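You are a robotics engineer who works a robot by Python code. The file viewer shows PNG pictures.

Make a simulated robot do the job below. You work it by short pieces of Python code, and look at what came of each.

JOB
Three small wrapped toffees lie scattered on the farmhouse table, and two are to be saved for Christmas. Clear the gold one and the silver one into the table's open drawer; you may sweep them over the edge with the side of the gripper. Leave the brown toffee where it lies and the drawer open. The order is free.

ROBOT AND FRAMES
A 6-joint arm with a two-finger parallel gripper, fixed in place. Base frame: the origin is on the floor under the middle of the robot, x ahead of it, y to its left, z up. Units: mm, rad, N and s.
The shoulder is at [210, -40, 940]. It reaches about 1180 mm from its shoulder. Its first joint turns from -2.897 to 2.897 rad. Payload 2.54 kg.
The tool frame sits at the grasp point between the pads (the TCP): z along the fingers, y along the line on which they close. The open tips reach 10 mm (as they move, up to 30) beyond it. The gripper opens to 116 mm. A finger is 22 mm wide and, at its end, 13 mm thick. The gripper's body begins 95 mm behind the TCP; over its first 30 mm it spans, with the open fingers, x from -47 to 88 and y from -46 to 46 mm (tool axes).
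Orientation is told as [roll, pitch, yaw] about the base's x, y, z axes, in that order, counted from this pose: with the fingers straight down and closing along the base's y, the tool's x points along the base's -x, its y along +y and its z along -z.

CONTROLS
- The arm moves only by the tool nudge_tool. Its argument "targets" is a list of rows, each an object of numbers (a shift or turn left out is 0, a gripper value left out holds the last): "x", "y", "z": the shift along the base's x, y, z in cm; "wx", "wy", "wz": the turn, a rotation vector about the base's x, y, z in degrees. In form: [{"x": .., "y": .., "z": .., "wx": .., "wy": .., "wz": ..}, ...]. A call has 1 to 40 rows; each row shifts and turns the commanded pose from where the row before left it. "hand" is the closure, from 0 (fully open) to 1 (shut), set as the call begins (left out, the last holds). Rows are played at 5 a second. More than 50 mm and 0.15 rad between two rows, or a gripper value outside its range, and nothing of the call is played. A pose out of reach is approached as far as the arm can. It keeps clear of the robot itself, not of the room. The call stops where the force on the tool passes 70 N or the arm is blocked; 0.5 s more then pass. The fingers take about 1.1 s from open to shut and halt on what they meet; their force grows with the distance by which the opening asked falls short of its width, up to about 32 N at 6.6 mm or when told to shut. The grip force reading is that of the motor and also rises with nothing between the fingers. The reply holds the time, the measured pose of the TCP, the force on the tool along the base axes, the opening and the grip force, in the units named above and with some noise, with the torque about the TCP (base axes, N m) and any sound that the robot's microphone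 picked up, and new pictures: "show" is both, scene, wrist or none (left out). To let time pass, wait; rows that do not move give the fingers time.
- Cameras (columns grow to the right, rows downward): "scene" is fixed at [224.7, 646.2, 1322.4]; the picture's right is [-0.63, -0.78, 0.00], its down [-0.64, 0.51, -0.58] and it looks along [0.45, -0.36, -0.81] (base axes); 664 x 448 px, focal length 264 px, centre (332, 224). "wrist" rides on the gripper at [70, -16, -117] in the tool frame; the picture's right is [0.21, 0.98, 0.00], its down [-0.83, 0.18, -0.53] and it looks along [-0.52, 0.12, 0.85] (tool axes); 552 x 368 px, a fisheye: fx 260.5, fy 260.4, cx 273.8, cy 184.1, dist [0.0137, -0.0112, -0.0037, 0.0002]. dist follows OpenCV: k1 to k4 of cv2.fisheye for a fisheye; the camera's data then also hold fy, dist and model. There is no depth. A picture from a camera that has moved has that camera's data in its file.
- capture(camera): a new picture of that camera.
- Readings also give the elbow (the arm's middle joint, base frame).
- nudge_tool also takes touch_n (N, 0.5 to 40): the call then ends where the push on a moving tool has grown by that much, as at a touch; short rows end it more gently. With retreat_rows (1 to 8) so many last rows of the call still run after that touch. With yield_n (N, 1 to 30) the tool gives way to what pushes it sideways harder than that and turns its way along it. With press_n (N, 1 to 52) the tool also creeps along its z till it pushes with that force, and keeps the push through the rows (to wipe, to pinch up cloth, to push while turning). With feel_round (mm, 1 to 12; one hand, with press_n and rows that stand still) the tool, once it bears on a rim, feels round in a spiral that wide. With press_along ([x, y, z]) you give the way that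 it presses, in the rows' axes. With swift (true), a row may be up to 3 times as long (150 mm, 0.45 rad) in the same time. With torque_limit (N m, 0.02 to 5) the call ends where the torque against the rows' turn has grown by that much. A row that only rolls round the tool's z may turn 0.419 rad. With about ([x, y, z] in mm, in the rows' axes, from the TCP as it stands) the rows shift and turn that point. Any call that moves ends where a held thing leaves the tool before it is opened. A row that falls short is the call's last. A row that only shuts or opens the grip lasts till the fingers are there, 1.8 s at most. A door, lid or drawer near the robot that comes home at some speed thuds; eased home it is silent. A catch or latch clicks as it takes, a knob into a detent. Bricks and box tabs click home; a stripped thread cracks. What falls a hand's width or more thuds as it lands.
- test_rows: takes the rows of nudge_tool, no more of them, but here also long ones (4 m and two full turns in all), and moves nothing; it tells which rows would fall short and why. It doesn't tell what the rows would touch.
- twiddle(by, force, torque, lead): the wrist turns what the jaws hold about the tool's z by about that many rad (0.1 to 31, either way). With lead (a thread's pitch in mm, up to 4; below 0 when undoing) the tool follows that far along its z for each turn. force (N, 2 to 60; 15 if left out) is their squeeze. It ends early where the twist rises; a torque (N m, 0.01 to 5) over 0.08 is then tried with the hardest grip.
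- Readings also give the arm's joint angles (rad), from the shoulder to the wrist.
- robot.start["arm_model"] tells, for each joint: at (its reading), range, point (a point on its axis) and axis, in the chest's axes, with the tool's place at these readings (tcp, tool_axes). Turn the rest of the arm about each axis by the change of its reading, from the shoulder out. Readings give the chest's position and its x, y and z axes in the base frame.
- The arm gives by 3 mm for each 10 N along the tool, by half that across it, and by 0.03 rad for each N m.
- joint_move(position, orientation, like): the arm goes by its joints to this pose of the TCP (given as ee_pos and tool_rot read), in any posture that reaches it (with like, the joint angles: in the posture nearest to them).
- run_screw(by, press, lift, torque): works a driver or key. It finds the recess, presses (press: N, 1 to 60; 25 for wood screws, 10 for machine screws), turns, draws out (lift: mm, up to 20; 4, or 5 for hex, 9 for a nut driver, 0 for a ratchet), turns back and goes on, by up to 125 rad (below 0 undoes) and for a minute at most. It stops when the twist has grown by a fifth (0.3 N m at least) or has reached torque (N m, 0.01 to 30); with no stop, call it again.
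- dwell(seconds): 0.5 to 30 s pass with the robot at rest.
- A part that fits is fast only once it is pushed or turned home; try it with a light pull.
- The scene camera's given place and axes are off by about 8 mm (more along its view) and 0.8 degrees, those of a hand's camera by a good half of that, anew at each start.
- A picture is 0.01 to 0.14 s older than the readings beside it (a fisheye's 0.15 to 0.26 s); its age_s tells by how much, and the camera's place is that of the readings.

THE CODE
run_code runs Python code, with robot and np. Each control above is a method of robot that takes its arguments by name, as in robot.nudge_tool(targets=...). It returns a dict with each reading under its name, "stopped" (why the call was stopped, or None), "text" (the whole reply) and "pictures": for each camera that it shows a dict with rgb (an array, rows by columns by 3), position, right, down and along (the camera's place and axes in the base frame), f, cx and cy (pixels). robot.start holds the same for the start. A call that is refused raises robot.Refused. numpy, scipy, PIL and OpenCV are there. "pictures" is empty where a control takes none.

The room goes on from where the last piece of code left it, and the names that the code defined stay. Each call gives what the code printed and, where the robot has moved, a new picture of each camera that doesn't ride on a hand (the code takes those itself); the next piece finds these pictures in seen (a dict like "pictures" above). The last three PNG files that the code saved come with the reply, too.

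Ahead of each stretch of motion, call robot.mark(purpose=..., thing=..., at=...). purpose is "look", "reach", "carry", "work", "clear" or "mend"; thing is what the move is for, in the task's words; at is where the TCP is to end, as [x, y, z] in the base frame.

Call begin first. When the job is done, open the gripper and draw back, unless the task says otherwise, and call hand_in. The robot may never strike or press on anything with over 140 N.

Request:
begin()

```text
The code runs in /workdir/runs/start0.
time: 0.0
ee_pos: [438.0, 161.6, 1032.1]
tool_rot: [0.002, 0.0, -0.001]
contact_force: [-1.0, -0.6, -0.3]
moment: [0.01, 0.01, 0.0]
grip_width: 116.1
grasp_force: 0.0
joint angles: [-0.726, -0.429, 0.0, 1.742, 0.002, 1.569, 0.726]
elbow: [68.9, -164.1, 1346.6]
chest position: [210.0, -2.0, 939.0]
chest axes: [[1.0, 0.0, -0.0005], [0.0, 1.0, 0.0001], [0.0005, -0.0001, 1.0]]
at 0 s; pictures: scene
```

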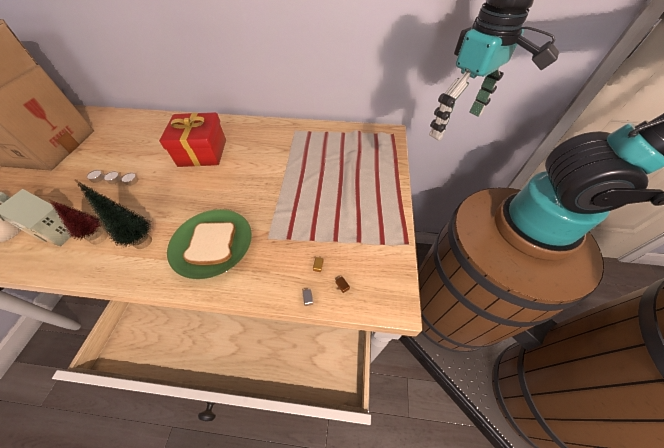

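```python
from PIL import Image
import cv2
print(robot.start.keys())
for k,v in robot.start.items():
    if k!='pictures': print(k,v)
s=robot.capture(camera='scene'); w=robot.capture(camera='wrist')
S0=s['pictures']['scene']; W0=w['pictures']['wrist']
for P in (S0,W0): print({k:v for k,v in P.items() if k!='rgb'})
Image.fromarray(S0['rgb']).resize((1328,896),Image.LANCZOS).save('s.png')
Image.fromarray(W0['rgb']).resize((1104,736),Image.LANCZOS).save('w.png')
Image.fromarray(S0['rgb'][235:355,270:430]).resize((1280,960),Image.BICUBIC).save('c.png')
```

```text
dict_keys(['stopped', 'text', 'time', 'ee_pos', 'tool_rot', 'contact_force', 'moment', 'grip_width', 'grasp_force', 'joint angles', 'elbow', 'chest position', 'chest axes', 'pictures', 'arm_model'])
stopped None
text time: 0.0
ee_pos: [438.0, 161.6, 1032.1]
tool_rot: [0.002, 0.0, -0.001]
contact_force: [-1.0, -0.6, -0.3]
moment: [0.01, 0.01, 0.0]
grip_width: 116.1
grasp_force: 0.0
joint angles: [-0.726, -0.429, 0.0, 1.742, 0.002, 1.569, 0.726]
elbow: [68.9, -164.1, 1346.6]
chest position: [210.0, -2.0, 939.0]
chest axes: [[1.0, 0.0, -0.0005], [0.0, 1.0, 0.0001], [0.0005, -0.0001, 1.0]]
time 0.0
ee_pos [438.0, 161.6, 1032.1]
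tool_rot [0.002, 0.0, -0.001]
contact_force [-1.0, -0.6, -0.3]
moment [0.01, 0.01, 0.0]
grip_width 116.1
grasp_force 0.0
joint angles [-0.726, -0.429, 0.0, 1.742, 0.002, 1.569, 0.726]
elbow [68.9, -164.1, 1346.6]
chest position [210.0, -2.0, 939.0]
chest axes [[1.0, 0.0, -0.0005], [0.0, 1.0, 0.0001], [0.0005, -0.0001, 1.0]]
arm_model {'at': [-0.72606, -0.42987, 0.0, 1.74254, 0.0014, 1.5694, 0.72553], 'range': [[-2.86234, 2.86234], [-0.90757, 1.46608], [0.0, 0.0], [0.48869, 2.9147], [-2.86234, 2.86234], [-2.00713, 2.00713], [-3.00197, 3.00197]], 'point': [[-0.4, -39.9, -159.2], [-0.5, -39.9, 0.8], [-42.1, -76.9, 122.2], [-139.4, -163.1, 405.4], [151.5, 95.2, 338.0], [226.3, 161.6, 338.1], [226.3, 161.7, 273.1]], 'axis': [[0.0005, -0.0001, -1.0], [0.0, 0.0, 0.0], [0.0, 0.0, 0.0], [0.0, 0.0, 0.0], [0.7478, 0.6639, 0.0003], [-0.6639, 0.7478, 0.001], [0.0006, 0.0018, -1.0]], 'slides': [False, False, False, False, False, False, False], 'tcp': [226.4, 162.0, 93.1], 'tool_axes': [[-1.0, -0.0004, -0.0006], [-0.0004, 1.0, 0.0018], [0.0006, 0.0018, -1.0]]}
{'position': array([ 224.7,  646.2, 1322.4]), 'right': array([-0.6261, -0.7797,  0.    ]), 'down': array([-0.6352,  0.5101, -0.58  ]), 'along': array([ 0.4522, -0.3632, -0.8146]), 'f': 263.6, 'cx': 332.0, 'cy': 224.0, 'age_s': 0.08}
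{'position': array([ 366.3,  146.8, 1149.3]), 'right': array([-0.2149,  0.9766,  0.0016]), 'down': array([0.8256, 0.1808, 0.5345]), 'along': array([ 0.5217,  0.1163, -0.8451]), 'f': 260.5, 'cx': 273.8, 'cy': 184.1, 'fy': 260.4, 'dist': array([ 0.0137, -0.0112, -0.0037,  0.0002]), 'model': 'fisheye', 'age_s': 0.196}
at 0 s; pictures: s.png, w.png, c.png
```

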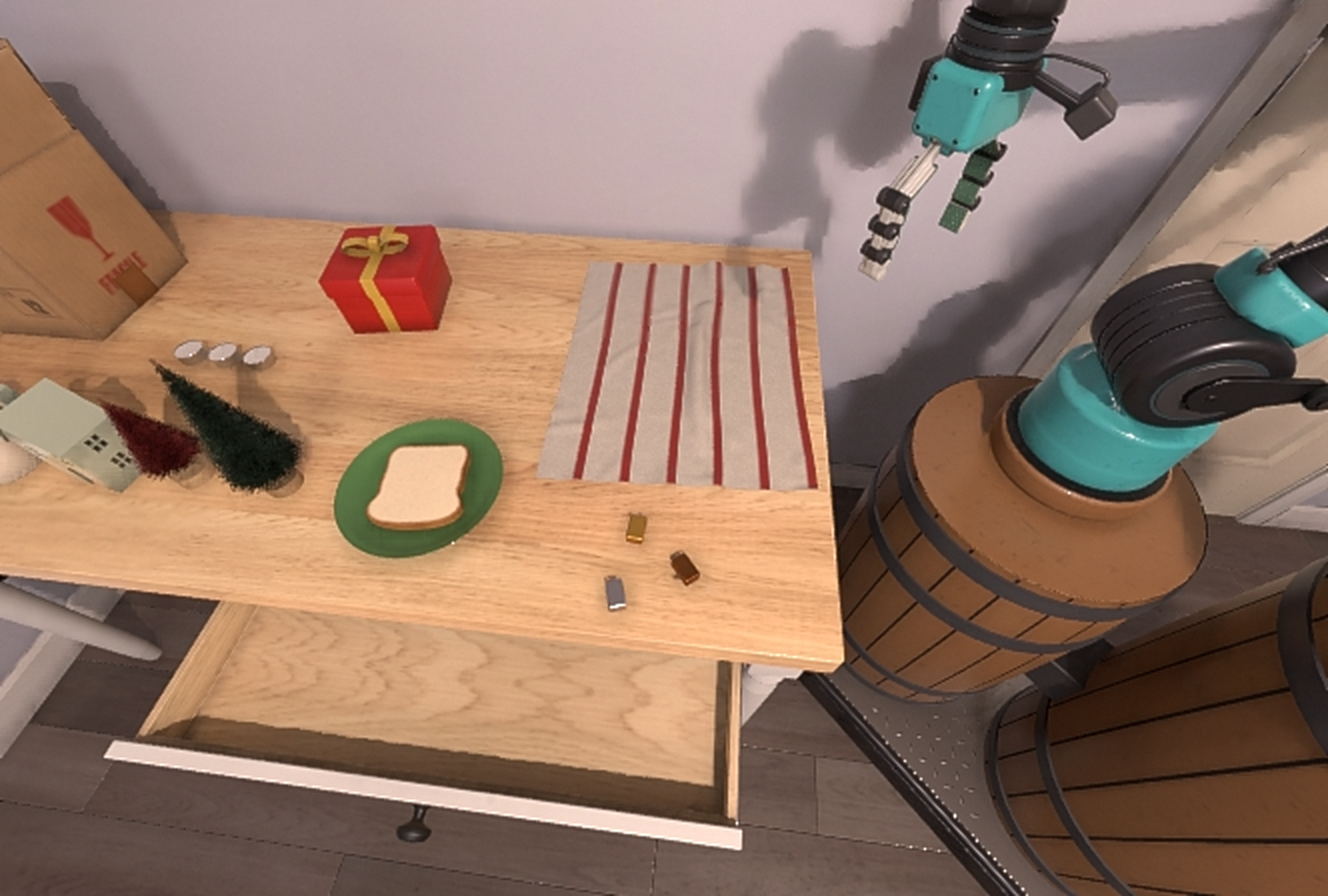

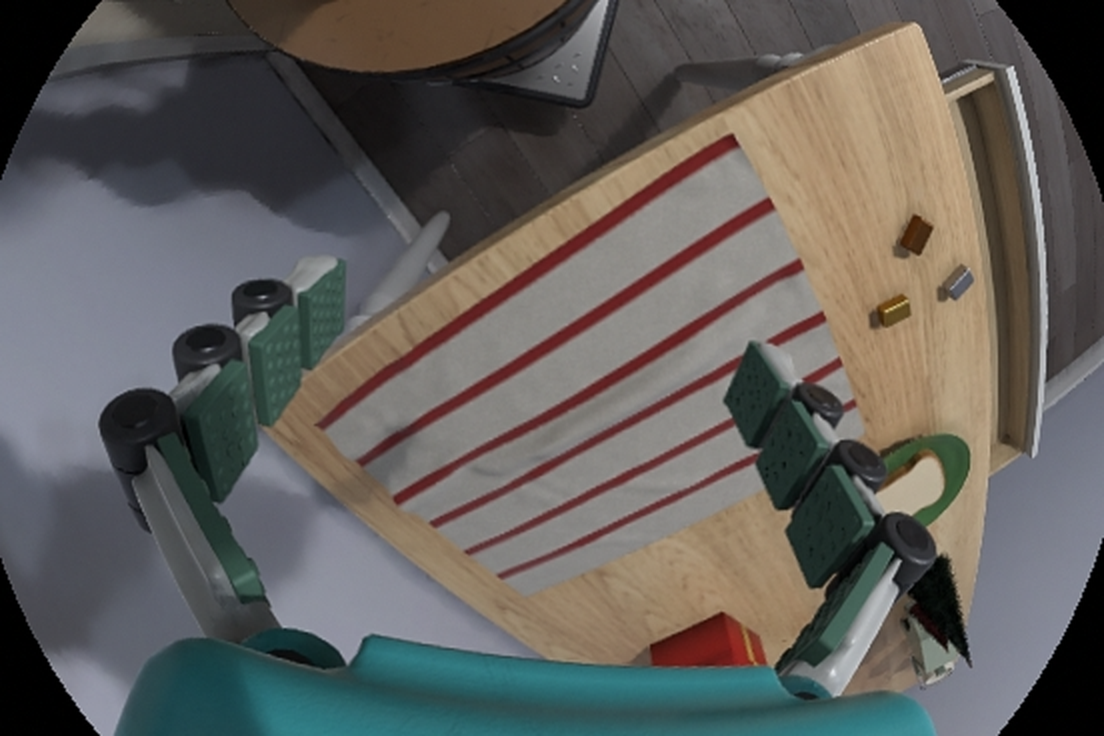

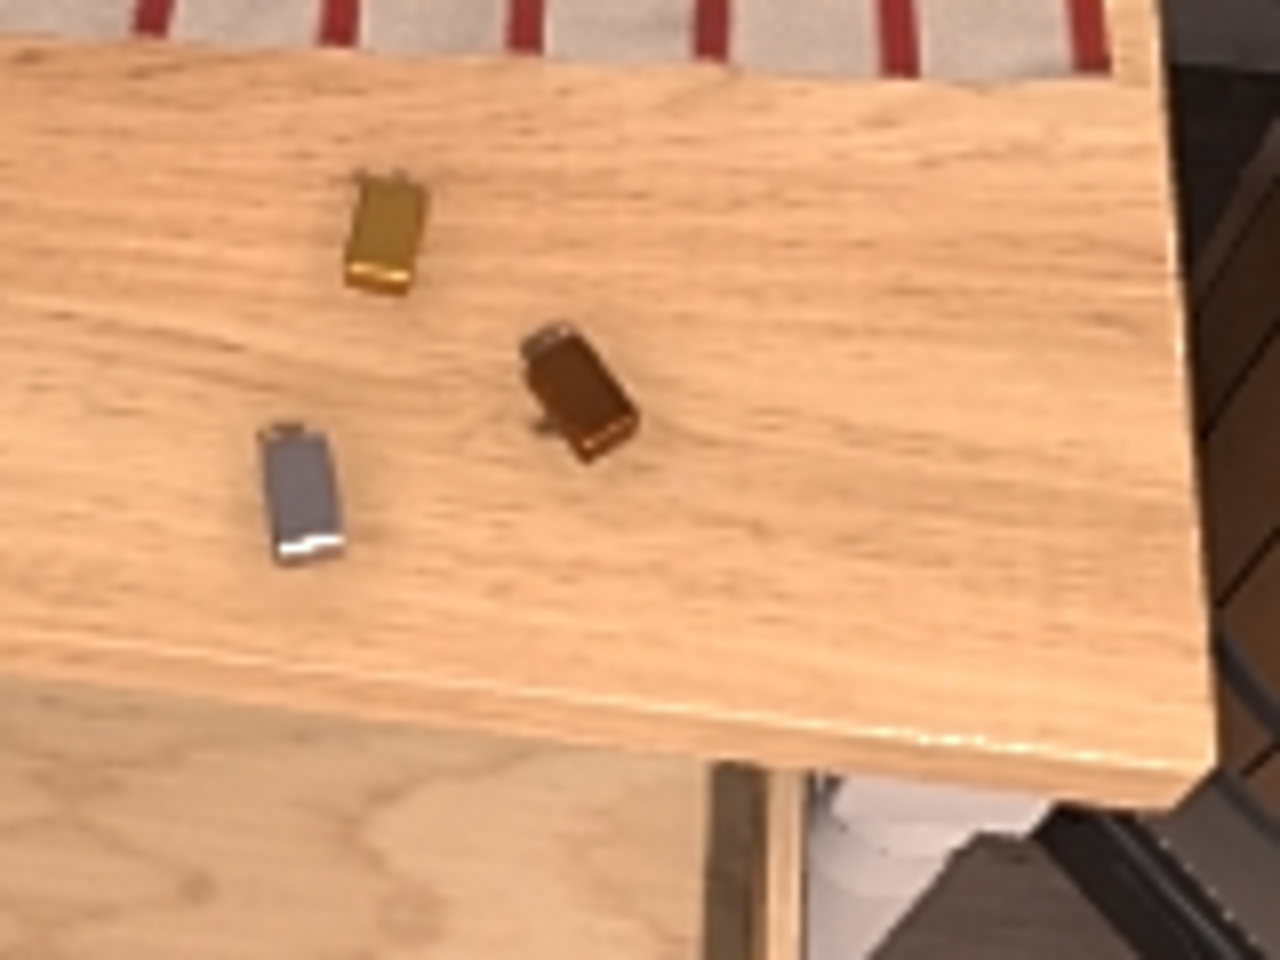

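```python
def ray(P,u,v):
    if P.get('model')=='fisheye':
        K=np.array([[P['f'],0,P['cx']],[0,P['fy'],P['cy']],[0,0,1]])
        x=(u-P['cx'])/P['f']; y=(v-P['cy'])/P['fy']; td=np.hypot(x,y); t=td; k=P['dist']
        for i in range(20): t=td/(1+k[0]*t**2+k[1]*t**4+k[2]*t**6+k[3]*t**8)
        d=np.array([x/td*np.sin(t),y/td*np.sin(t),np.cos(t)])
    else:
        d=np.array([(u-P['cx'])/P['f'],(v-P['cy'])/P['f'],1])
    D=d[0]*P['right']+d[1]*P['down']+d[2]*P['along']
    return np.array(P['position'],float),D/np.linalg.norm(D)
def proj(P,X):
    d=np.array(X,float)-P['position']; x,y,z=d@P['right'],d@P['down'],d@P['along']
    if P.get('model')=='fisheye':
        r=np.hypot(x,y); t=np.arctan2(r,z); k=P['dist']; td=t*(1+k[0]*t**2+k[1]*t**4+k[2]*t**6+k[3]*t**8)
        return np.array([P['cx']+P['f']*td*x/r,P['cy']+P['fy']*td*y/r])
    return np.array([P['cx']+P['f']*x/z,P['cy']+P['f']*y/z])
def tri(*obs):
    A=np.zeros((3,3));b=np.zeros(3);R=[]
    for P,u,v in obs:
        o,d=ray(P,u,v); M=np.eye(3)-np.outer(d,d); A+=M; b+=M@o; R.append((o,M))
    X=np.linalg.solve(A,b); return X.round(1),[round(np.linalg.norm(M@(X-o)),1) for o,M in R]
def onz(P,u,v,z):
    o,d=ray(P,u,v); return (o+d*(z-o[2])/d[2]).round(1)
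def crop(P,x0,y0,x1,y1,name,sc=8):
    Image.fromarray(P['rgb'][y0:y1,x0:x1]).resize(((x1-x0)*sc,(y1-y0)*sc),Image.BICUBIC).save(name)
h=lambda u,v:(u/2-.5,v/2-.5)
pairs={'gold':((636.5,528),(894,310)),'silver':((615.5,594),(958,282)),'brown':((685,568),(917,235)),
'corner':((843,661),(918,24)),'backcorner':((810,251),(258,419)),'stripe1':((811,488),(735,139)),'stripe2':((765,488),(771,205)),'stripe3':((718,485),(801,265)),'stripe4':((671,483),(823,317)),
'stripe1b':((786,268),(320,428)),'stripe6b':((619,263),(500,577)),'drawerfrontR':((741,849),(1014,66)),'drawerfrontL':((106,755),(1036,457))}
for k,(a,b) in pairs.items(): print(k,tri((S0,*h(*a)),(W0,*h(*b))))
crop(W0,400,0,552,190,'c.png',6)
crop(S0,410,0,570,150,'g.png',6)
```

```text
gold (array([464.5, 497.3, 773.3]), [np.float64(1.6), np.float64(1.6)])
silver (array([415.1, 562.1, 774.2]), [np.float64(1.1), np.float64(1.1)])
brown (array([391.3, 485.1, 773.2]), [np.float64(1.1), np.float64(1.1)])
corner (array([217. , 421.3, 762.9]), [np.float64(0.1), np.float64(0.1)])
backcorner (array([719.5, -80.7, 764.1]), [np.float64(7.3), np.float64(7.3)])
stripe1 (array([375.9, 292.7, 762.5]), [np.float64(0.2), np.float64(0.2)])
stripe2 (array([413.9, 338. , 763.8]), [np.float64(2.5), np.float64(2.5)])
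stripe3 (array([452.6, 382.2, 768. ]), [np.float64(3.2), np.float64(3.2)])
stripe4 (array([491.3, 425.5, 768.4]), [np.float64(3.5), np.float64(3.5)])
stripe1b (array([709.8,  -7.7, 766.9]), [np.float64(7.5), np.float64(7.5)])
stripe6b (array([903.9, 206.5, 765.9]), [np.float64(8.0), np.float64(8.0)])
drawerfrontR (array([165.6, 602.8, 711.3]), [np.float64(0.7), np.float64(0.7)])
drawerfrontL (array([ 619. , 1043.1,  723.6]), [np.float64(4.7), np.float64(4.7)])
at 0 s; pictures: c.png, g.png
```

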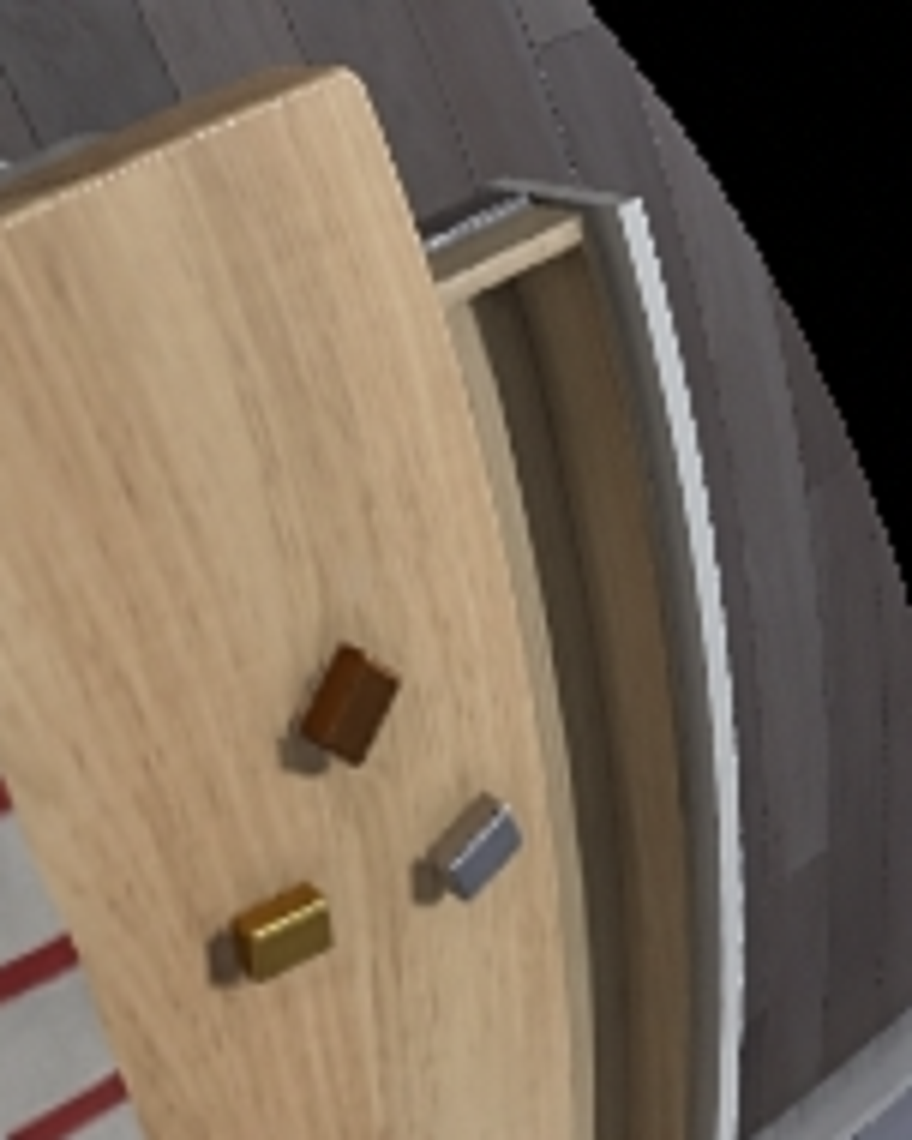

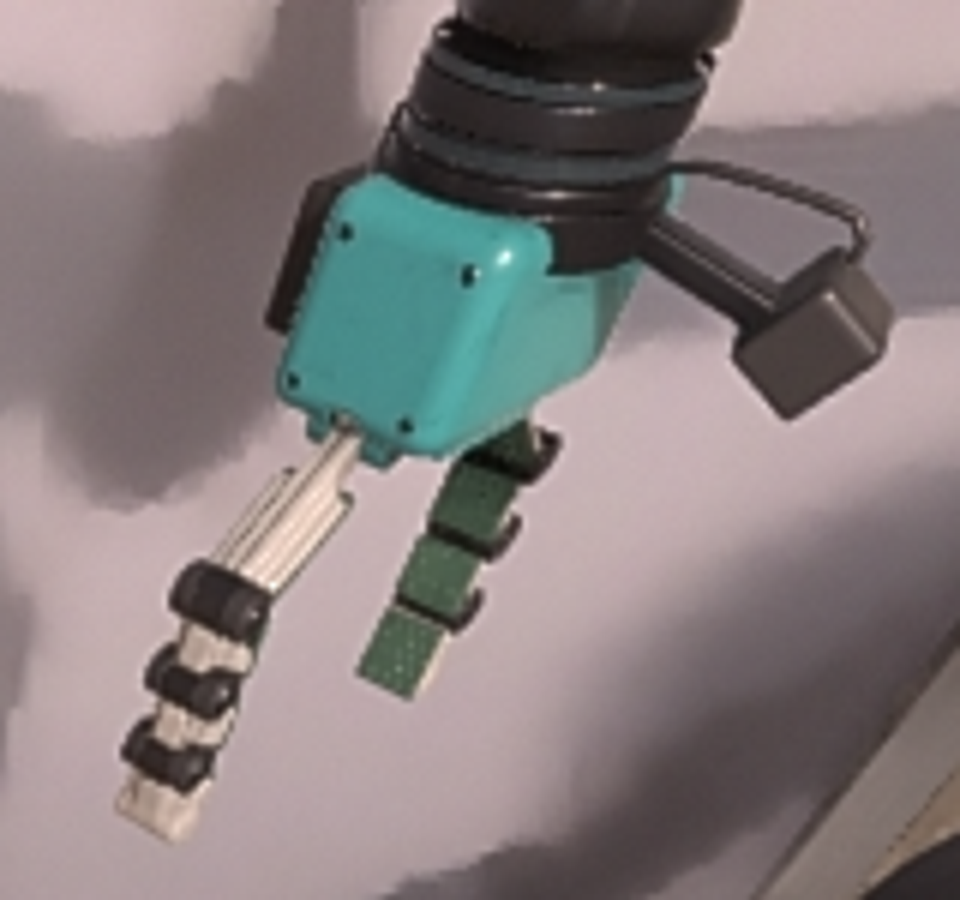

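```python
c=lambda u,v:(270+u/8-.5,235+v/8-.5)
zt=764
for n_,pts in {'gold':[(365,180),(428,185),(411,280),(346,270)],'silver':[(260,440),(325,432),(343,537),(277,548)],'brown':[(522,362),(575,332),(638,410),(583,447)]}.items():
    X=np.array([onz(S0,*c(*p),zt+14) for p in pts]); print(n_,X.mean(0),[round(np.linalg.norm(X[i]-X[(i+1)%4]),1) for i in range(4)], np.degrees(np.arctan2(*((X[2]+X[3]-X[0]-X[1])[[1,0]]))))
E=[onz(S0,*c(1180,762),zt),onz(S0,*c(200,657),zt),onz(S0,*h(0,567),zt)]
print(E)
e=(E[2]-E[0]); e/=np.linalg.norm(e); n=np.array([-e[1],e[0],0]); print(e,n,np.degrees(np.arctan2(e[1],e[0])))
O=E[0]
tf=lambda X:np.round([(np.array(X)-O)@e,(np.array(X)-O)@n,X[2]],1)
for k,(a,b) in pairs.items(): print(k,tf(tri((S0,*h(*a)),(W0,*h(*b)))[0]))
print('drawer side',tf(onz(S0,*h(728,665),705)),tf(onz(S0,*h(725,818),705)))
for z in (630,650,670): print('floor',z,tf(onz(S0,*h(717,665),z)),tf(onz(S0,*h(713,787),z)),tf(onz(S0,*h(195,718),z)))
print(robot.test_rows(targets=[dict(x=0.3,y=37,z=-16,wz=-45.5),dict(z=-8),dict(x=-8,y=8)])['text'])
```

```text
gold [461.45  497.375 778.   ] [np.float64(18.4), np.float64(30.4), np.float64(18.8), np.float64(29.1)] 133.025065989118
silver [414.45  561.525 778.   ] [np.float64(17.5), np.float64(29.4), np.float64(17.4), np.float64(30.1)] 153.34885455336442
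brown [390.025 485.625 778.   ] [np.float64(17.3), np.float64(28.2), np.float64(18.5), np.float64(29.2)] 176.10629244490283
[array([222.3, 427.6, 764. ]), array([399.1, 606.2, 764. ]), array([ 875. , 1080.5,  764. ])]
[0.70699845 0.70721509 0.        ] [-0.70721509  0.70699845  0.        ] 45.00877692694009
gold [ 220.5 -122.   773.3]
silver [231.4 -41.3 774.2]
brown [160.1 -78.9 773.2]
corner [-8.200e+00 -7.000e-01  7.629e+02]
backcorner [  -8.  -711.   764.1]
stripe1 [  13.2 -204.   762.5]
stripe2 [  72.1 -198.8  763.8]
stripe3 [ 130.7 -195.   768. ]
stripe4 [ 188.7 -191.7  768.4]
stripe1b [  36.8 -652.5  766.9]
stripe6b [ 325.5 -638.4  765.9]
drawerfrontR [ 83.8 164.  711.3]
drawerfrontL [715.8 154.6 723.6]
drawer side [102.2   1.6 705. ] [ 99.6 141.7 705. ]
floor 630 [109.3 -15.3 630. ] [107.1 113.6 630. ] [719.9 111.3 630. ]
floor 650 [110.7 -10.4 650. ] [108.6 114.7 650. ] [703.6 112.5 650. ]
floor 670 [112.   -5.5 670. ] [110.  115.9 670. ] [687.4 113.7 670. ]
every row is in reach
at 0 s; pictures: scene
```

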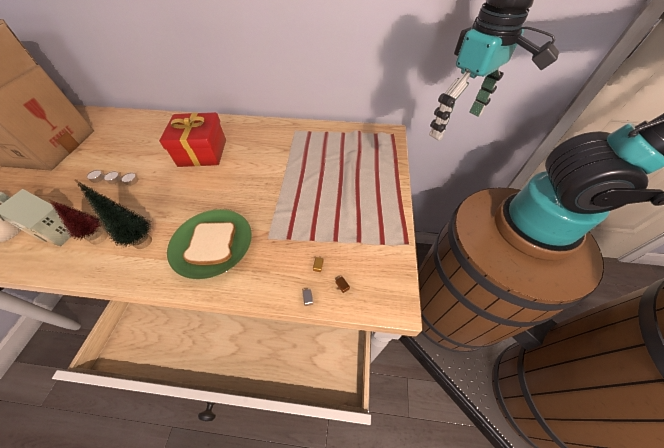

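```python
fb=lambda a,b,z:np.array([*(O+a*e+b*n)[:2],z])
def rows_to(d,wz=0,N=10,ease=True):
    t=np.linspace(0,1,N+1); s=(1-np.cos(np.pi*t))/2 if ease else t
    return [dict(x=float(d[0]*k/10),y=float(d[1]*k/10),z=float(d[2]*k/10),wz=float(wz*k)) for k in np.diff(s)]
cmd=np.array(robot.start['ee_pos'],float)
T=fb(214,-156,845)
robot.mark(purpose='reach',thing='gold toffee',at=[float(v) for v in T])
r=robot.nudge_tool(targets=rows_to(T-cmd,-53,13),hand=0.925,show='both'); cmd=T.copy()
print(T,r['text'])
W1=robot.capture(camera='wrist')['pictures']['wrist']; S1=robot.capture(camera='scene')['pictures']['scene']
Image.fromarray(W1['rgb']).resize((1104,736),Image.LANCZOS).save('w.png')
crop(S1,260,170,420,320,'c.png',6)
```

```text
[483.92322346 468.65227088 845.        ] time: 3.6
ee_pos: [480.5, 468.1, 845.7]
tool_rot: [0.001, -0.004, -0.925]
contact_force: [-0.2, -0.5, 0.5]
moment: [0.03, -0.02, 0.02]
grip_width: 8.8
grasp_force: 0.0
joint angles: [-1.084, 0.407, 0.0, 2.279, -0.005, 1.571, 2.009]
elbow: [290.6, 115.8, 1347.0]
joints allow a turn about the tool's z of: [0.873, -4.887]
chest position: [210.6, 1.4, 939.8]
chest axes: [[1.0, 0.0, -0.0006], [0.0, 1.0, -0.0011], [0.0006, 0.0011, 1.0]]
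at 4 s; pictures: scene, w.png, c.png
```

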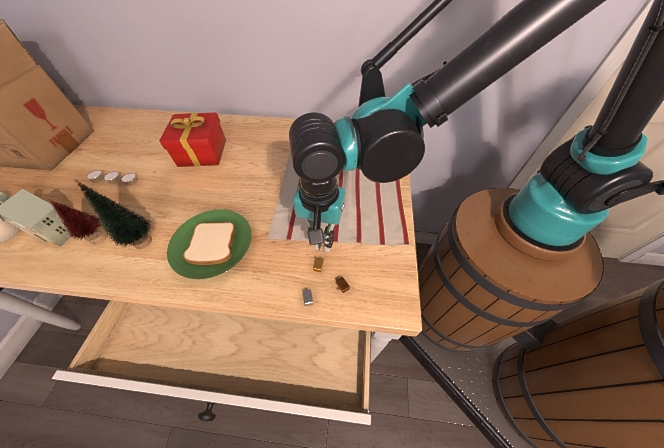

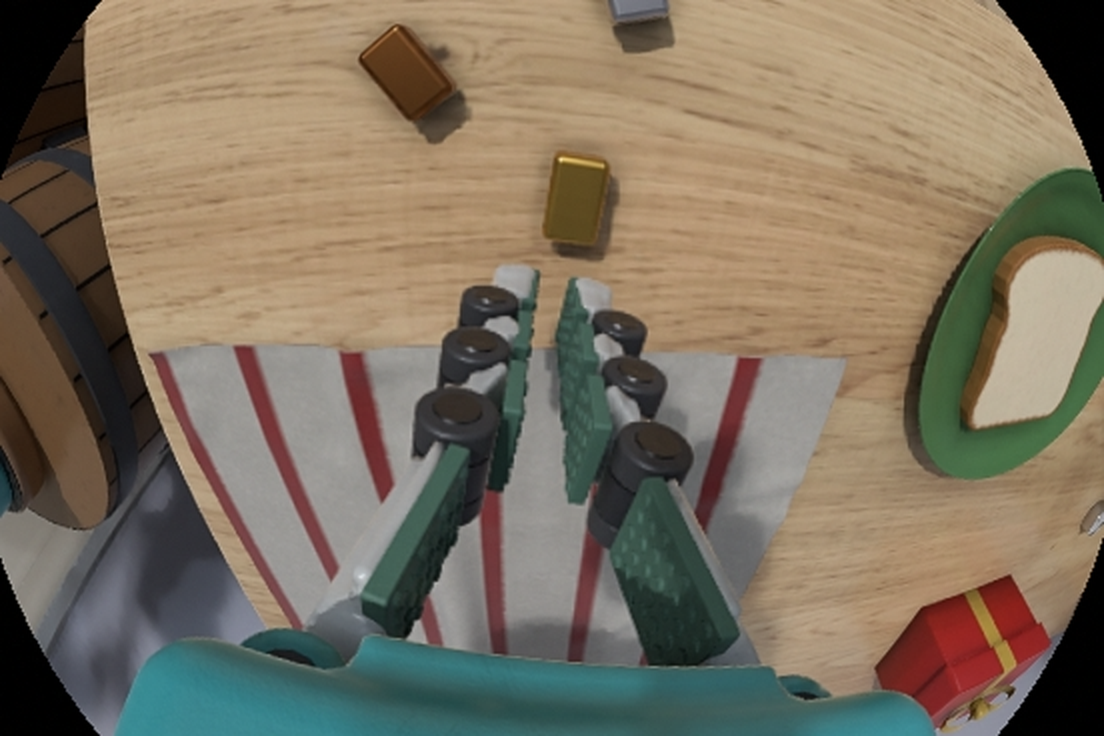

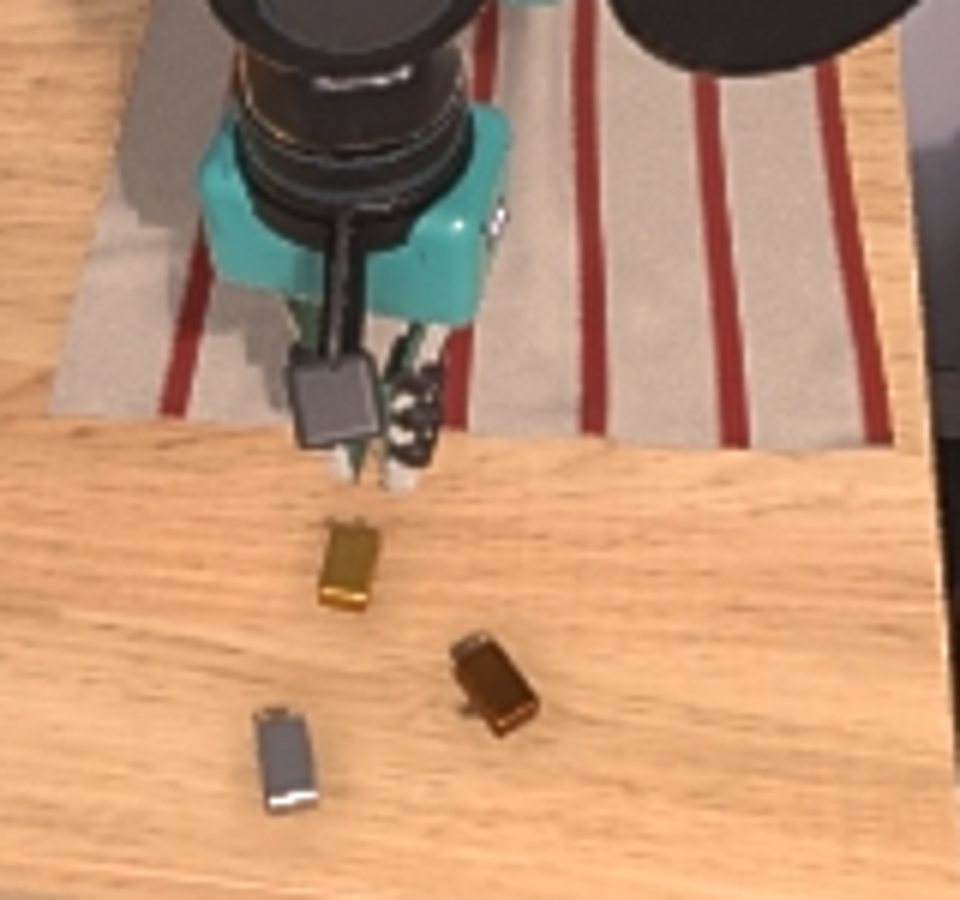

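```python
from scipy.spatial.transform import Rotation as Rot
rs=[robot.capture(camera='wrist') for i in range(4)]
for q in rs: print(q.get('ee_pos'),q.get('tool_rot'),q['pictures']['wrist']['position'])
W1=rs[-1]['pictures']['wrist']
print(rs[-1]['text'])
obs={'gold':((894,310),(577,199),(636.5,528)),'brown':((917,235),(409,73),(685,568)),'s1':((735,139),(157,355),(811,488)),'s2':((771,205),(244,347),(765,488)),'s3':((801,265),(351,352),(718,485))}
for k,(a,b,s_) in obs.items():
    print(k,tri((W0,*h(*a)),(W1,*h(*b))),tri((W0,*h(*a)),(W1,*h(*b)),(S0,*h(*s_))))
for z in (772,778):
  G=np.array([onz(W1,*h(*p),z) for p in [(554,151),(611,157),(598,247),(542,239)]]); print(G,G.mean(0),tf(G.mean(0)),[round(np.linalg.norm(G[i]-G[(i+1)%4]),1) for i in range(4)])
  print('silver rear',tf(onz(W1,*h(612,19),z)),tf(onz(W1,*h(668,11),z)))
def toolR(rpy): return Rot.from_euler('xyz',rpy).as_matrix()@np.diag([-1,1,-1])
R=toolR(r['tool_rot']); p=np.array(r['ee_pos'])
Wr=r['pictures']['wrist']
for uv in [(539,270),(571,278),(497,266),(609,284)]:
    o,d=ray(Wr,*h(*uv)); o=R.T@(o-p); d=R.T@d
    print(uv,(o+d*(11-o[0])/d[0]).round(1))
R0=toolR(robot.start['tool_rot']); p0=np.array(robot.start['ee_pos'])
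for uv in [(345,260),(752,341),(342,332),(723,392)]:
    o,d=ray(W0,*h(*uv)); o=R0.T@(o-p0); d=R0.T@d
    print(uv,(o+d*(np.sign(d[1])*58-o[1])/d[1]).round(1))
crop(W1,200,60,360,220,'c.png',6)
```

```text
None None [426.3 517.8 963.1]
None None [426.3 517.8 963.1]
None None [426.3 517.8 963.1]
None None [426.3 517.8 963.1]
taken
gold (array([466.6, 495.5, 776.2]), [np.float64(1.1), np.float64(1.1)]) (array([465.7, 496.4, 773.8]), [np.float64(0.9), np.float64(2.7), np.float64(2.9)])
brown (array([392.6, 482.5, 776.4]), [np.float64(0.4), np.float64(0.4)]) (array([391.7, 483.7, 773.9]), [np.float64(1.0), np.float64(2.0), np.float64(2.0)])
s1 (array([376.5, 288.4, 773.2]), [np.float64(1.0), np.float64(1.0)]) (array([376. , 291.2, 769.6]), [np.float64(1.2), np.float64(4.8), np.float64(5.2)])
s2 (array([414.9, 335.1, 771.2]), [np.float64(0.5), np.float64(0.5)]) (array([413.6, 336.6, 768.2]), [np.float64(2.2), np.float64(3.2), np.float64(4.5)])
s3 (array([454. , 379. , 774.9]), [np.float64(0.2), np.float64(0.2)]) (array([452.5, 380.5, 771.7]), [np.float64(2.4), np.float64(3.4), np.float64(5.1)])
[[449.2 500.2 772. ]
 [464.1 514.6 772. ]
 [488.6 488.9 772. ]
 [472.2 474.6 772. ]] [468.525 494.575 772.   ] [ 221.4 -126.8  772. ] [np.float64(20.7), np.float64(35.5), np.float64(21.8), np.float64(34.4)]
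silver rear [227.8 -58.8 772. ] [246.8 -52.9 772. ]
[[448.5 500.8 778. ]
 [462.9 514.7 778. ]
 [486.6 489.8 778. ]
 [470.7 476.  778. ]] [467.175 495.325 778.   ] [ 221.  -125.3  778. ] [np.float64(20.0), np.float64(34.4), np.float64(21.1), np.float64(33.3)]
silver rear [227.2 -59.5 778. ] [245.6 -53.7 778. ]
(539, 270) [11.  -3.4 39.3]
(571, 278) [11.   7.1 38. ]
(497, 266) [ 11.  -16.8  35.7]
(609, 284) [11.  20.  39.9]
(345, 260) [ 16.2 -58.    8.2]
(752, 341) [16.3 58.   8.5]
(342, 332) [ -5.9 -58.    7.7]
(723, 392) [-4.3 58.  11.7]
at 4 s; pictures: c.png
```

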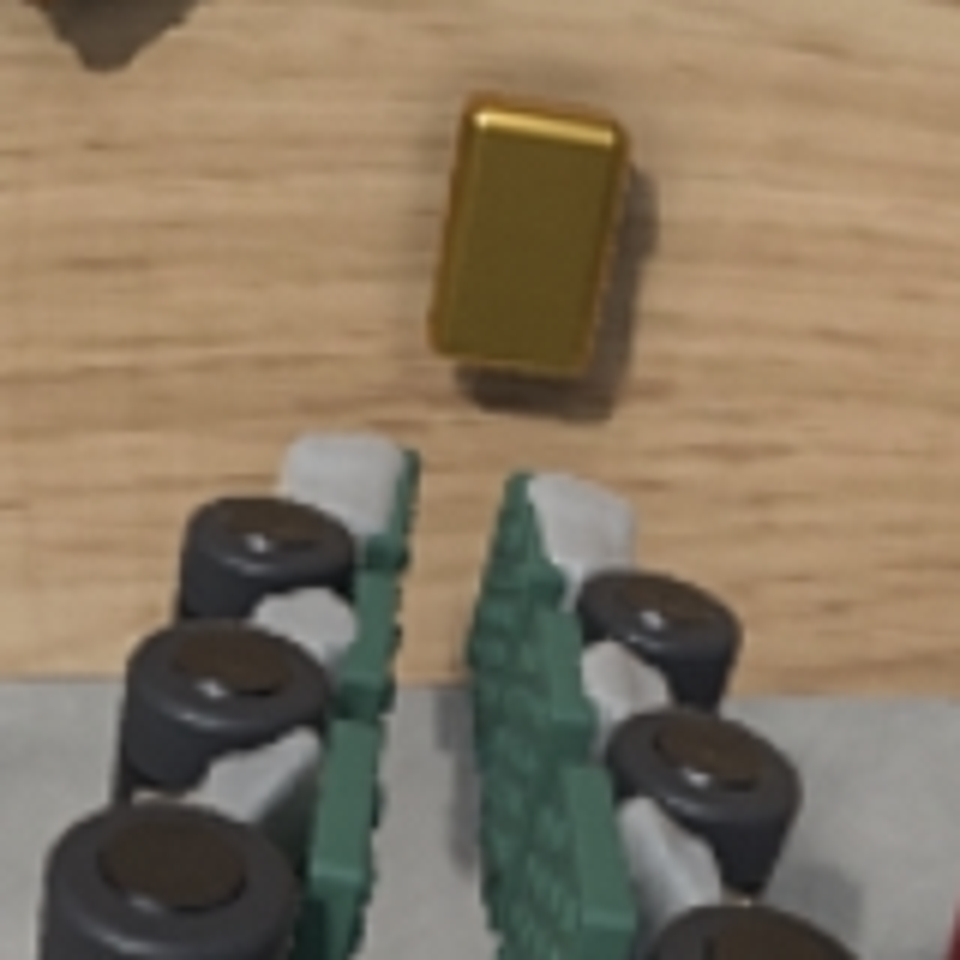

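```python
tt=lambda X:(R.T@(np.array(X)-p)).round(1)
Gc=onz(W1,*h(577,199),780); print('gold',tt(Gc),'rear',tt(onz(W1,*h(570,243),782)),'cloth',tt(onz(W1,*h(545,348),767)),'silver rear',tt(onz(W1,*h(612,19),778)),tt(onz(W1,*h(668,11),778)))
g=tt(Gc)
d=R@np.array([-14,g[1]-0.5,0]); d[2]=-33
print(d)
robot.mark(purpose='reach',thing='gold toffee',at=[float(p[0]+d[0]),float(p[1]+d[1]),798.])
r2=robot.nudge_tool(targets=rows_to(d,0,4),show='wrist'); print(r2['text'])
W2=robot.capture(camera='wrist')['pictures']['wrist']
Image.fromarray(W2['rgb']).resize((1104,736),Image.LANCZOS).save('w.png')
```

```text
gold [30.6  5.7 65.6] rear [14.4  6.9 63.6] cloth [-39.4   9.1  78.9] silver rear [96.   2.6 67.3] [104.3  20.   67.3]
[ 12.57843026  -8.05104631 -33.        ]
time: 4.7
ee_pos: [495.2, 459.9, 810.6]
tool_rot: [0.001, -0.002, -0.925]
contact_force: [0.2, -0.2, -0.2]
moment: [0.02, -0.01, -0.02]
grip_width: 8.8
grasp_force: 0.0
joint angles: [-1.056, 0.461, 0.0, 2.363, -0.003, 1.571, 1.981]
elbow: [306.2, 133.6, 1335.8]
joints allow a turn about the tool's z of: [0.873, -4.887]
chest position: [210.7, 1.5, 939.8]
chest axes: [[1.0, 0.0001, -0.0007], [-0.0001, 1.0, -0.0012], [0.0007, 0.0012, 1.0]]
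at 5 s; pictures: scene, w.png
```

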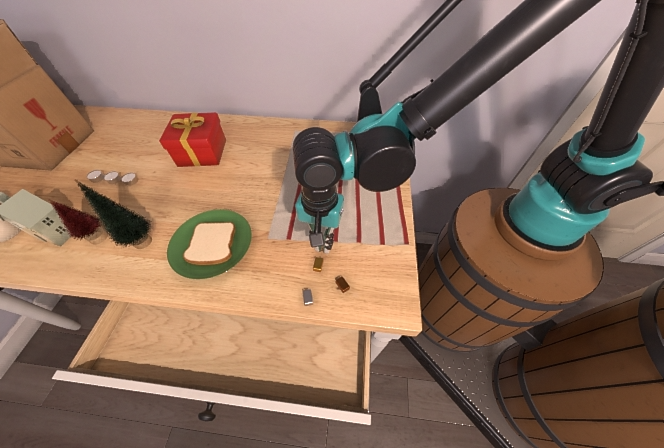

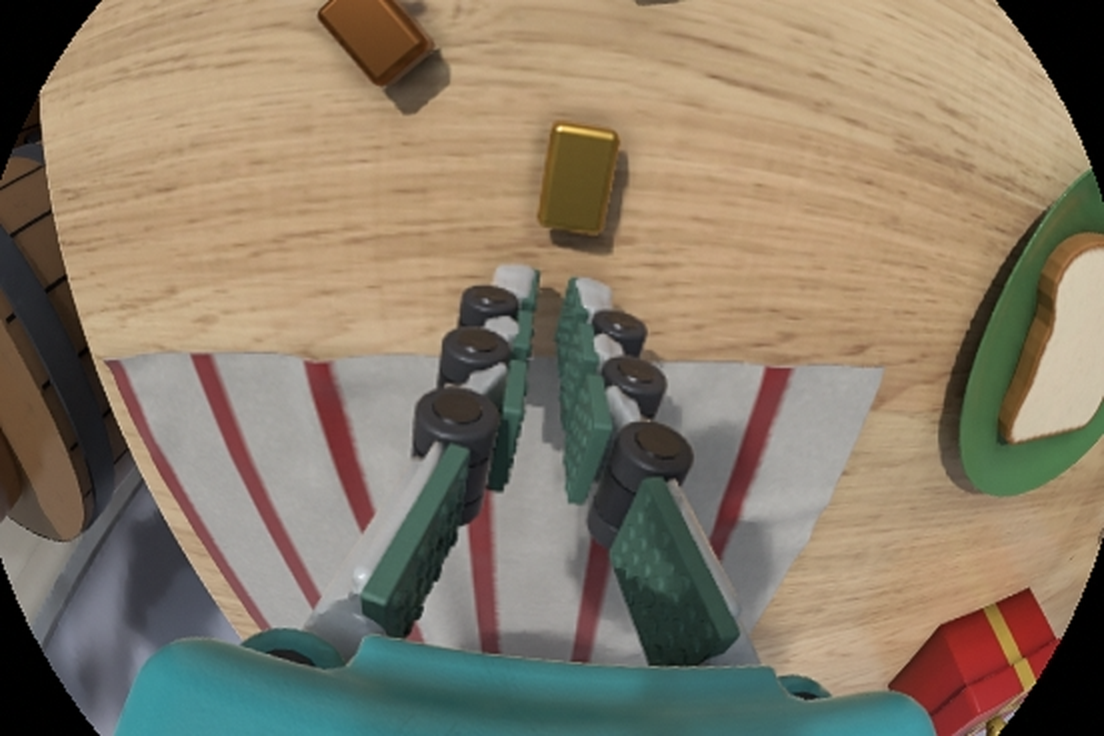

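```python
for k,(a,b) in {'s1':((157,355),(114,361)),'s2':((244,347),(201,354)),'s3':((351,352),(316,362)),'s6':((749,358),(779,368)),'cc':((846,359),(884,368)),'gold':((577,199),(579,179))}.items():
    print(k,tri((W1,*h(*a)),(W2,*h(*b))))
r3=robot.nudge_tool(targets=[dict(z=-0.3)]*2+[dict(z=-0.2)]*10+[dict(z=0.3)],touch_n=3,retreat_rows=1,show='wrist'); print(r3['text'])
W3=robot.capture(camera='wrist')['pictures']['wrist']
Image.fromarray(W3['rgb']).resize((1104,736),Image.LANCZOS).save('w.png')
crop(W3,200,30,360,190,'c.png',6)
```

```text
s1 (array([367.7, 242.1, 734.9]), [np.float64(0.1), np.float64(0.1)])
s2 (array([412.7, 305. , 739.7]), [np.float64(0.2), np.float64(0.2)])
s3 (array([458.3, 357.9, 746.7]), [np.float64(0.5), np.float64(0.5)])
s6 (array([574.8, 510.3, 769.5]), [np.float64(0.1), np.float64(0.1)])
cc (array([619.1, 552.4, 759.4]), [np.float64(0.1), np.float64(0.1)])
gold (array([477.4, 490.6, 734. ]), [np.float64(0.4), np.float64(0.4)])
time: 7.4
ee_pos: [495.4, 460.7, 800.3]
tool_rot: [0.001, -0.004, -0.925]
contact_force: [0.7, -0.1, 0.6]
moment: [0.03, 0.0, 0.01]
grip_width: 8.8
grasp_force: 0.1
joint angles: [-1.058, 0.478, 0.0, 2.388, -0.005, 1.571, 1.983]
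elbow: [311.1, 138.0, 1333.3]
joints allow a turn about the tool's z of: [0.873, -4.887]
a touch in row 8; it went on from row 13
chest position: [210.6, 1.5, 939.8]
chest axes: [[1.0, 0.0, -0.0007], [0.0, 1.0, -0.0011], [0.0007, 0.0011, 1.0]]
at 7 s; pictures: scene, w.png, c.png
```

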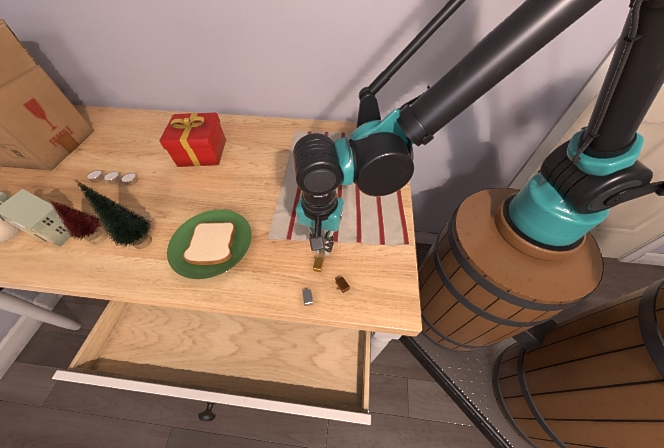

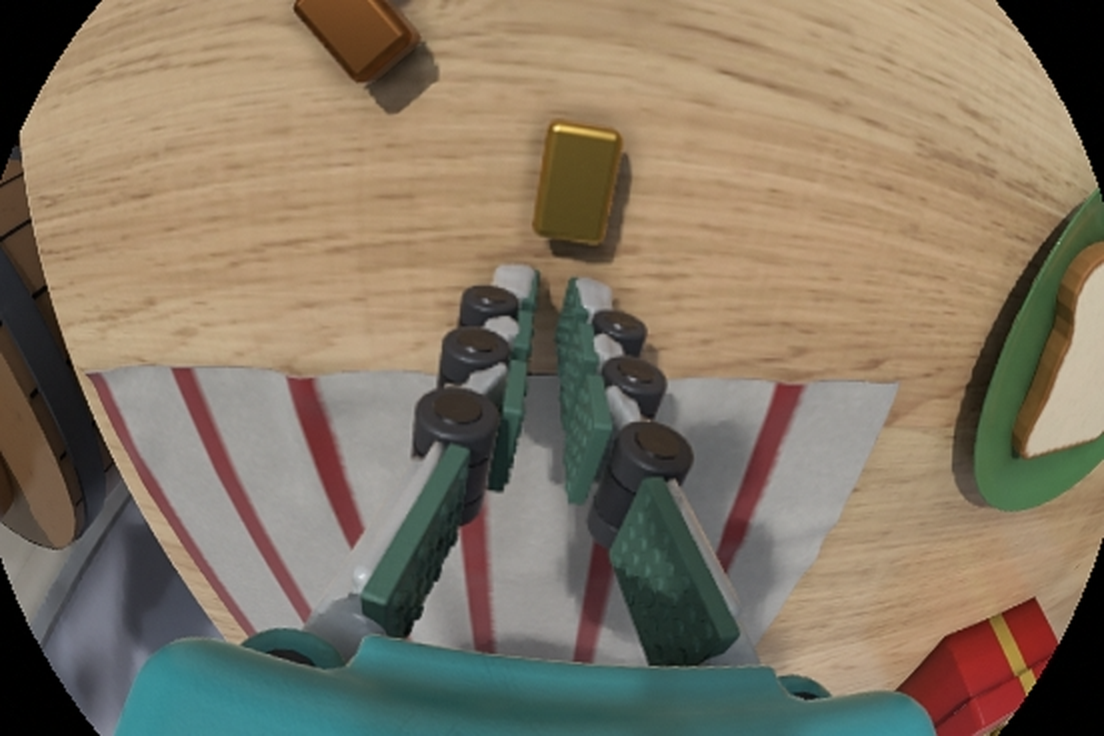

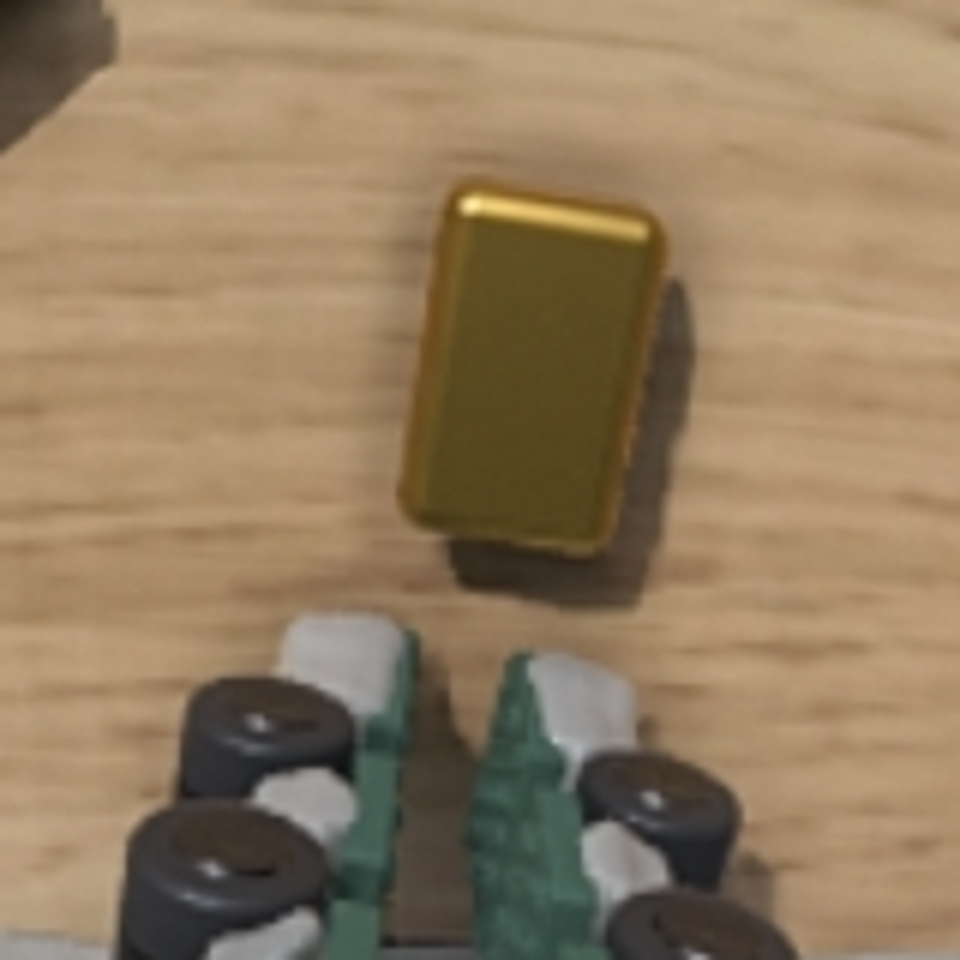

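```python
u=np.array([np.cos(np.radians(128)),np.sin(np.radians(128)),0])
p3=np.array(r3['ee_pos'])
robot.mark(purpose='work',thing='gold and silver toffees',at=[float(v) for v in p3+u*165])
st=[5,8,11,12,12,11,10,9]
r4=robot.nudge_tool(targets=[dict(x=float(u[0]*k/10),y=float(u[1]*k/10)) for k in st],show='wrist'); print(r4['text'])
W4=robot.capture(camera='wrist')['pictures']['wrist']; S4=robot.capture(camera='scene')['pictures']['scene']
Image.fromarray(W4['rgb']).resize((1104,736),Image.LANCZOS).save('w.png')
crop(S4,240,210,400,360,'c.png',6)
```

```text
time: 9.3
ee_pos: [444.9, 522.4, 800.3]
tool_rot: [-0.001, -0.007, -0.925]
contact_force: [0.0, 0.4, -0.5]
moment: [0.01, -0.01, -0.03]
grip_width: 8.8
grasp_force: 0.1
joint angles: [-1.176, 0.532, 0.0, 2.344, -0.007, 1.573, 2.101]
elbow: [295.6, 170.6, 1322.4]
joints allow a turn about the tool's z of: [0.873, -5.061]
chest position: [210.6, 1.8, 939.8]
chest axes: [[1.0, -0.0001, -0.0006], [0.0001, 1.0, -0.0015], [0.0006, 0.0015, 1.0]]
at 9 s; pictures: scene, w.png, c.png
```

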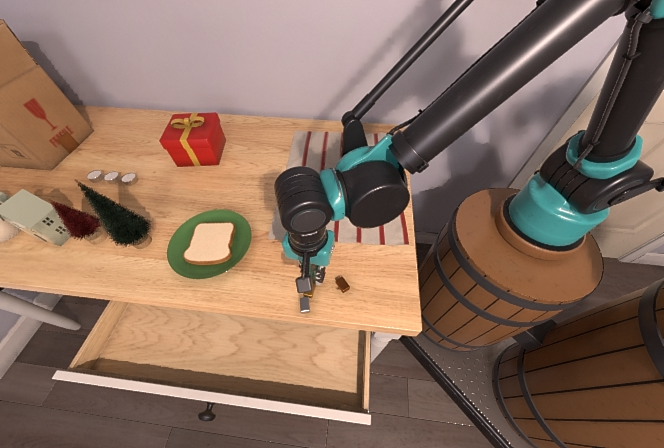

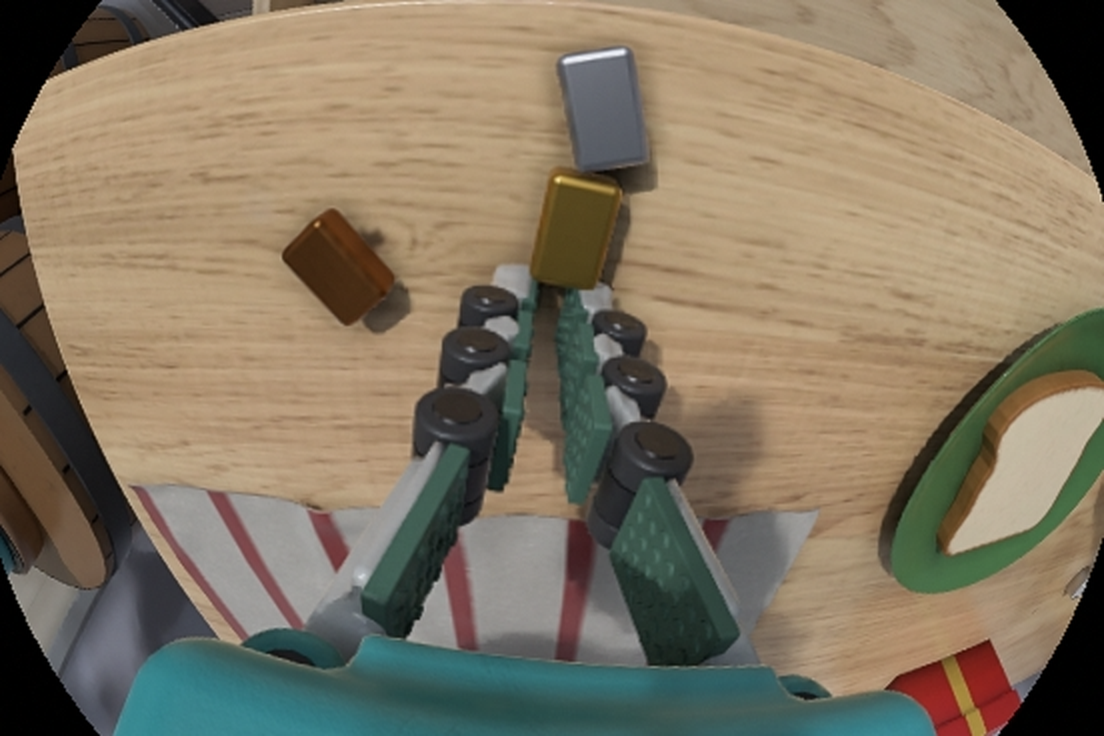

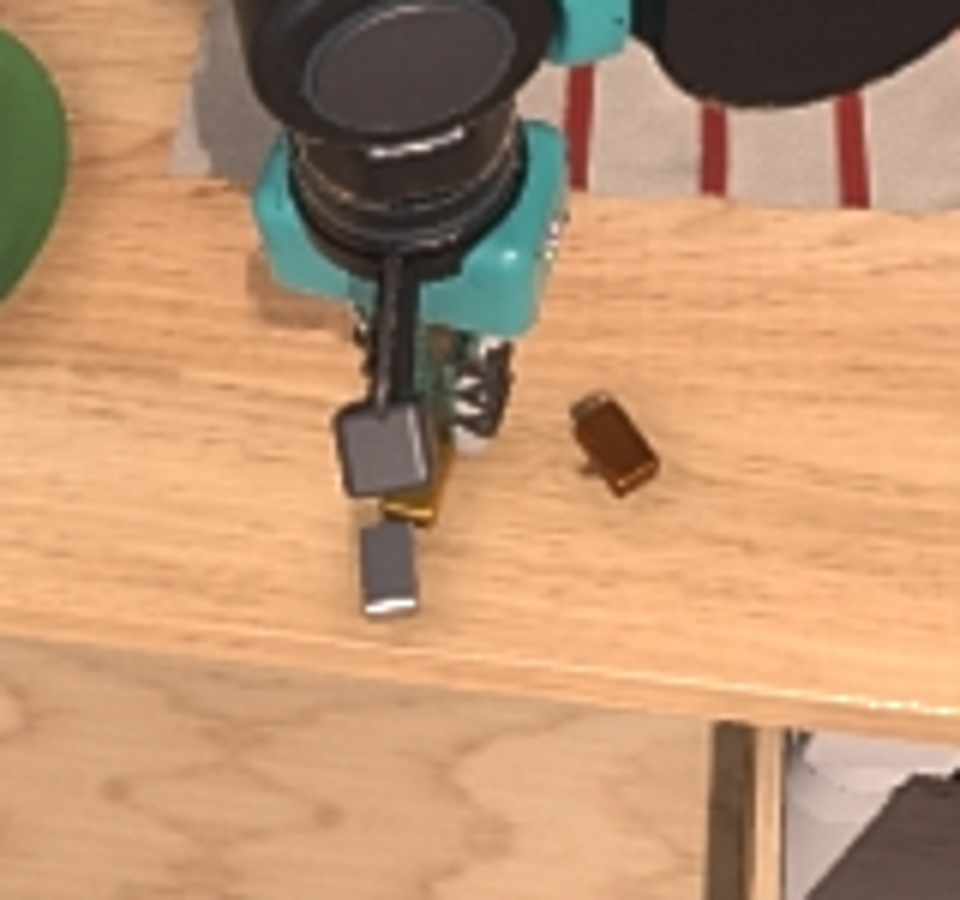

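```python
st=[9,13,15,15,15,12,6]
r5=robot.nudge_tool(targets=[dict(x=float(u[0]*k/10),y=float(u[1]*k/10)) for k in st],show='wrist'); print(r5['text'])
W5=robot.capture(camera='wrist')['pictures']['wrist']; S5=robot.capture(camera='scene')['pictures']['scene']
Image.fromarray(W5['rgb']).resize((1104,736),Image.LANCZOS).save('w.png')
crop(S5,220,260,400,430,'c.png',6)
```

```text
time: 11.1
ee_pos: [394.2, 591.2, 802.5]
tool_rot: [-0.001, -0.007, -0.925]
contact_force: [-0.8, 0.1, 0.1]
moment: [0.0, -0.01, -0.03]
grip_width: 8.8
grasp_force: 0.1
joint angles: [-1.288, 0.611, 0.0, 2.278, -0.005, 1.573, 2.213]
elbow: [283.0, 202.4, 1306.1]
joints allow a turn about the tool's z of: [0.698, -5.061]
chest position: [210.6, 1.9, 939.8]
chest axes: [[1.0, -0.0001, -0.0006], [0.0001, 1.0, -0.0016], [0.0006, 0.0016, 1.0]]
heard: thud
at 11 s; pictures: scene, w.png, c.png
```

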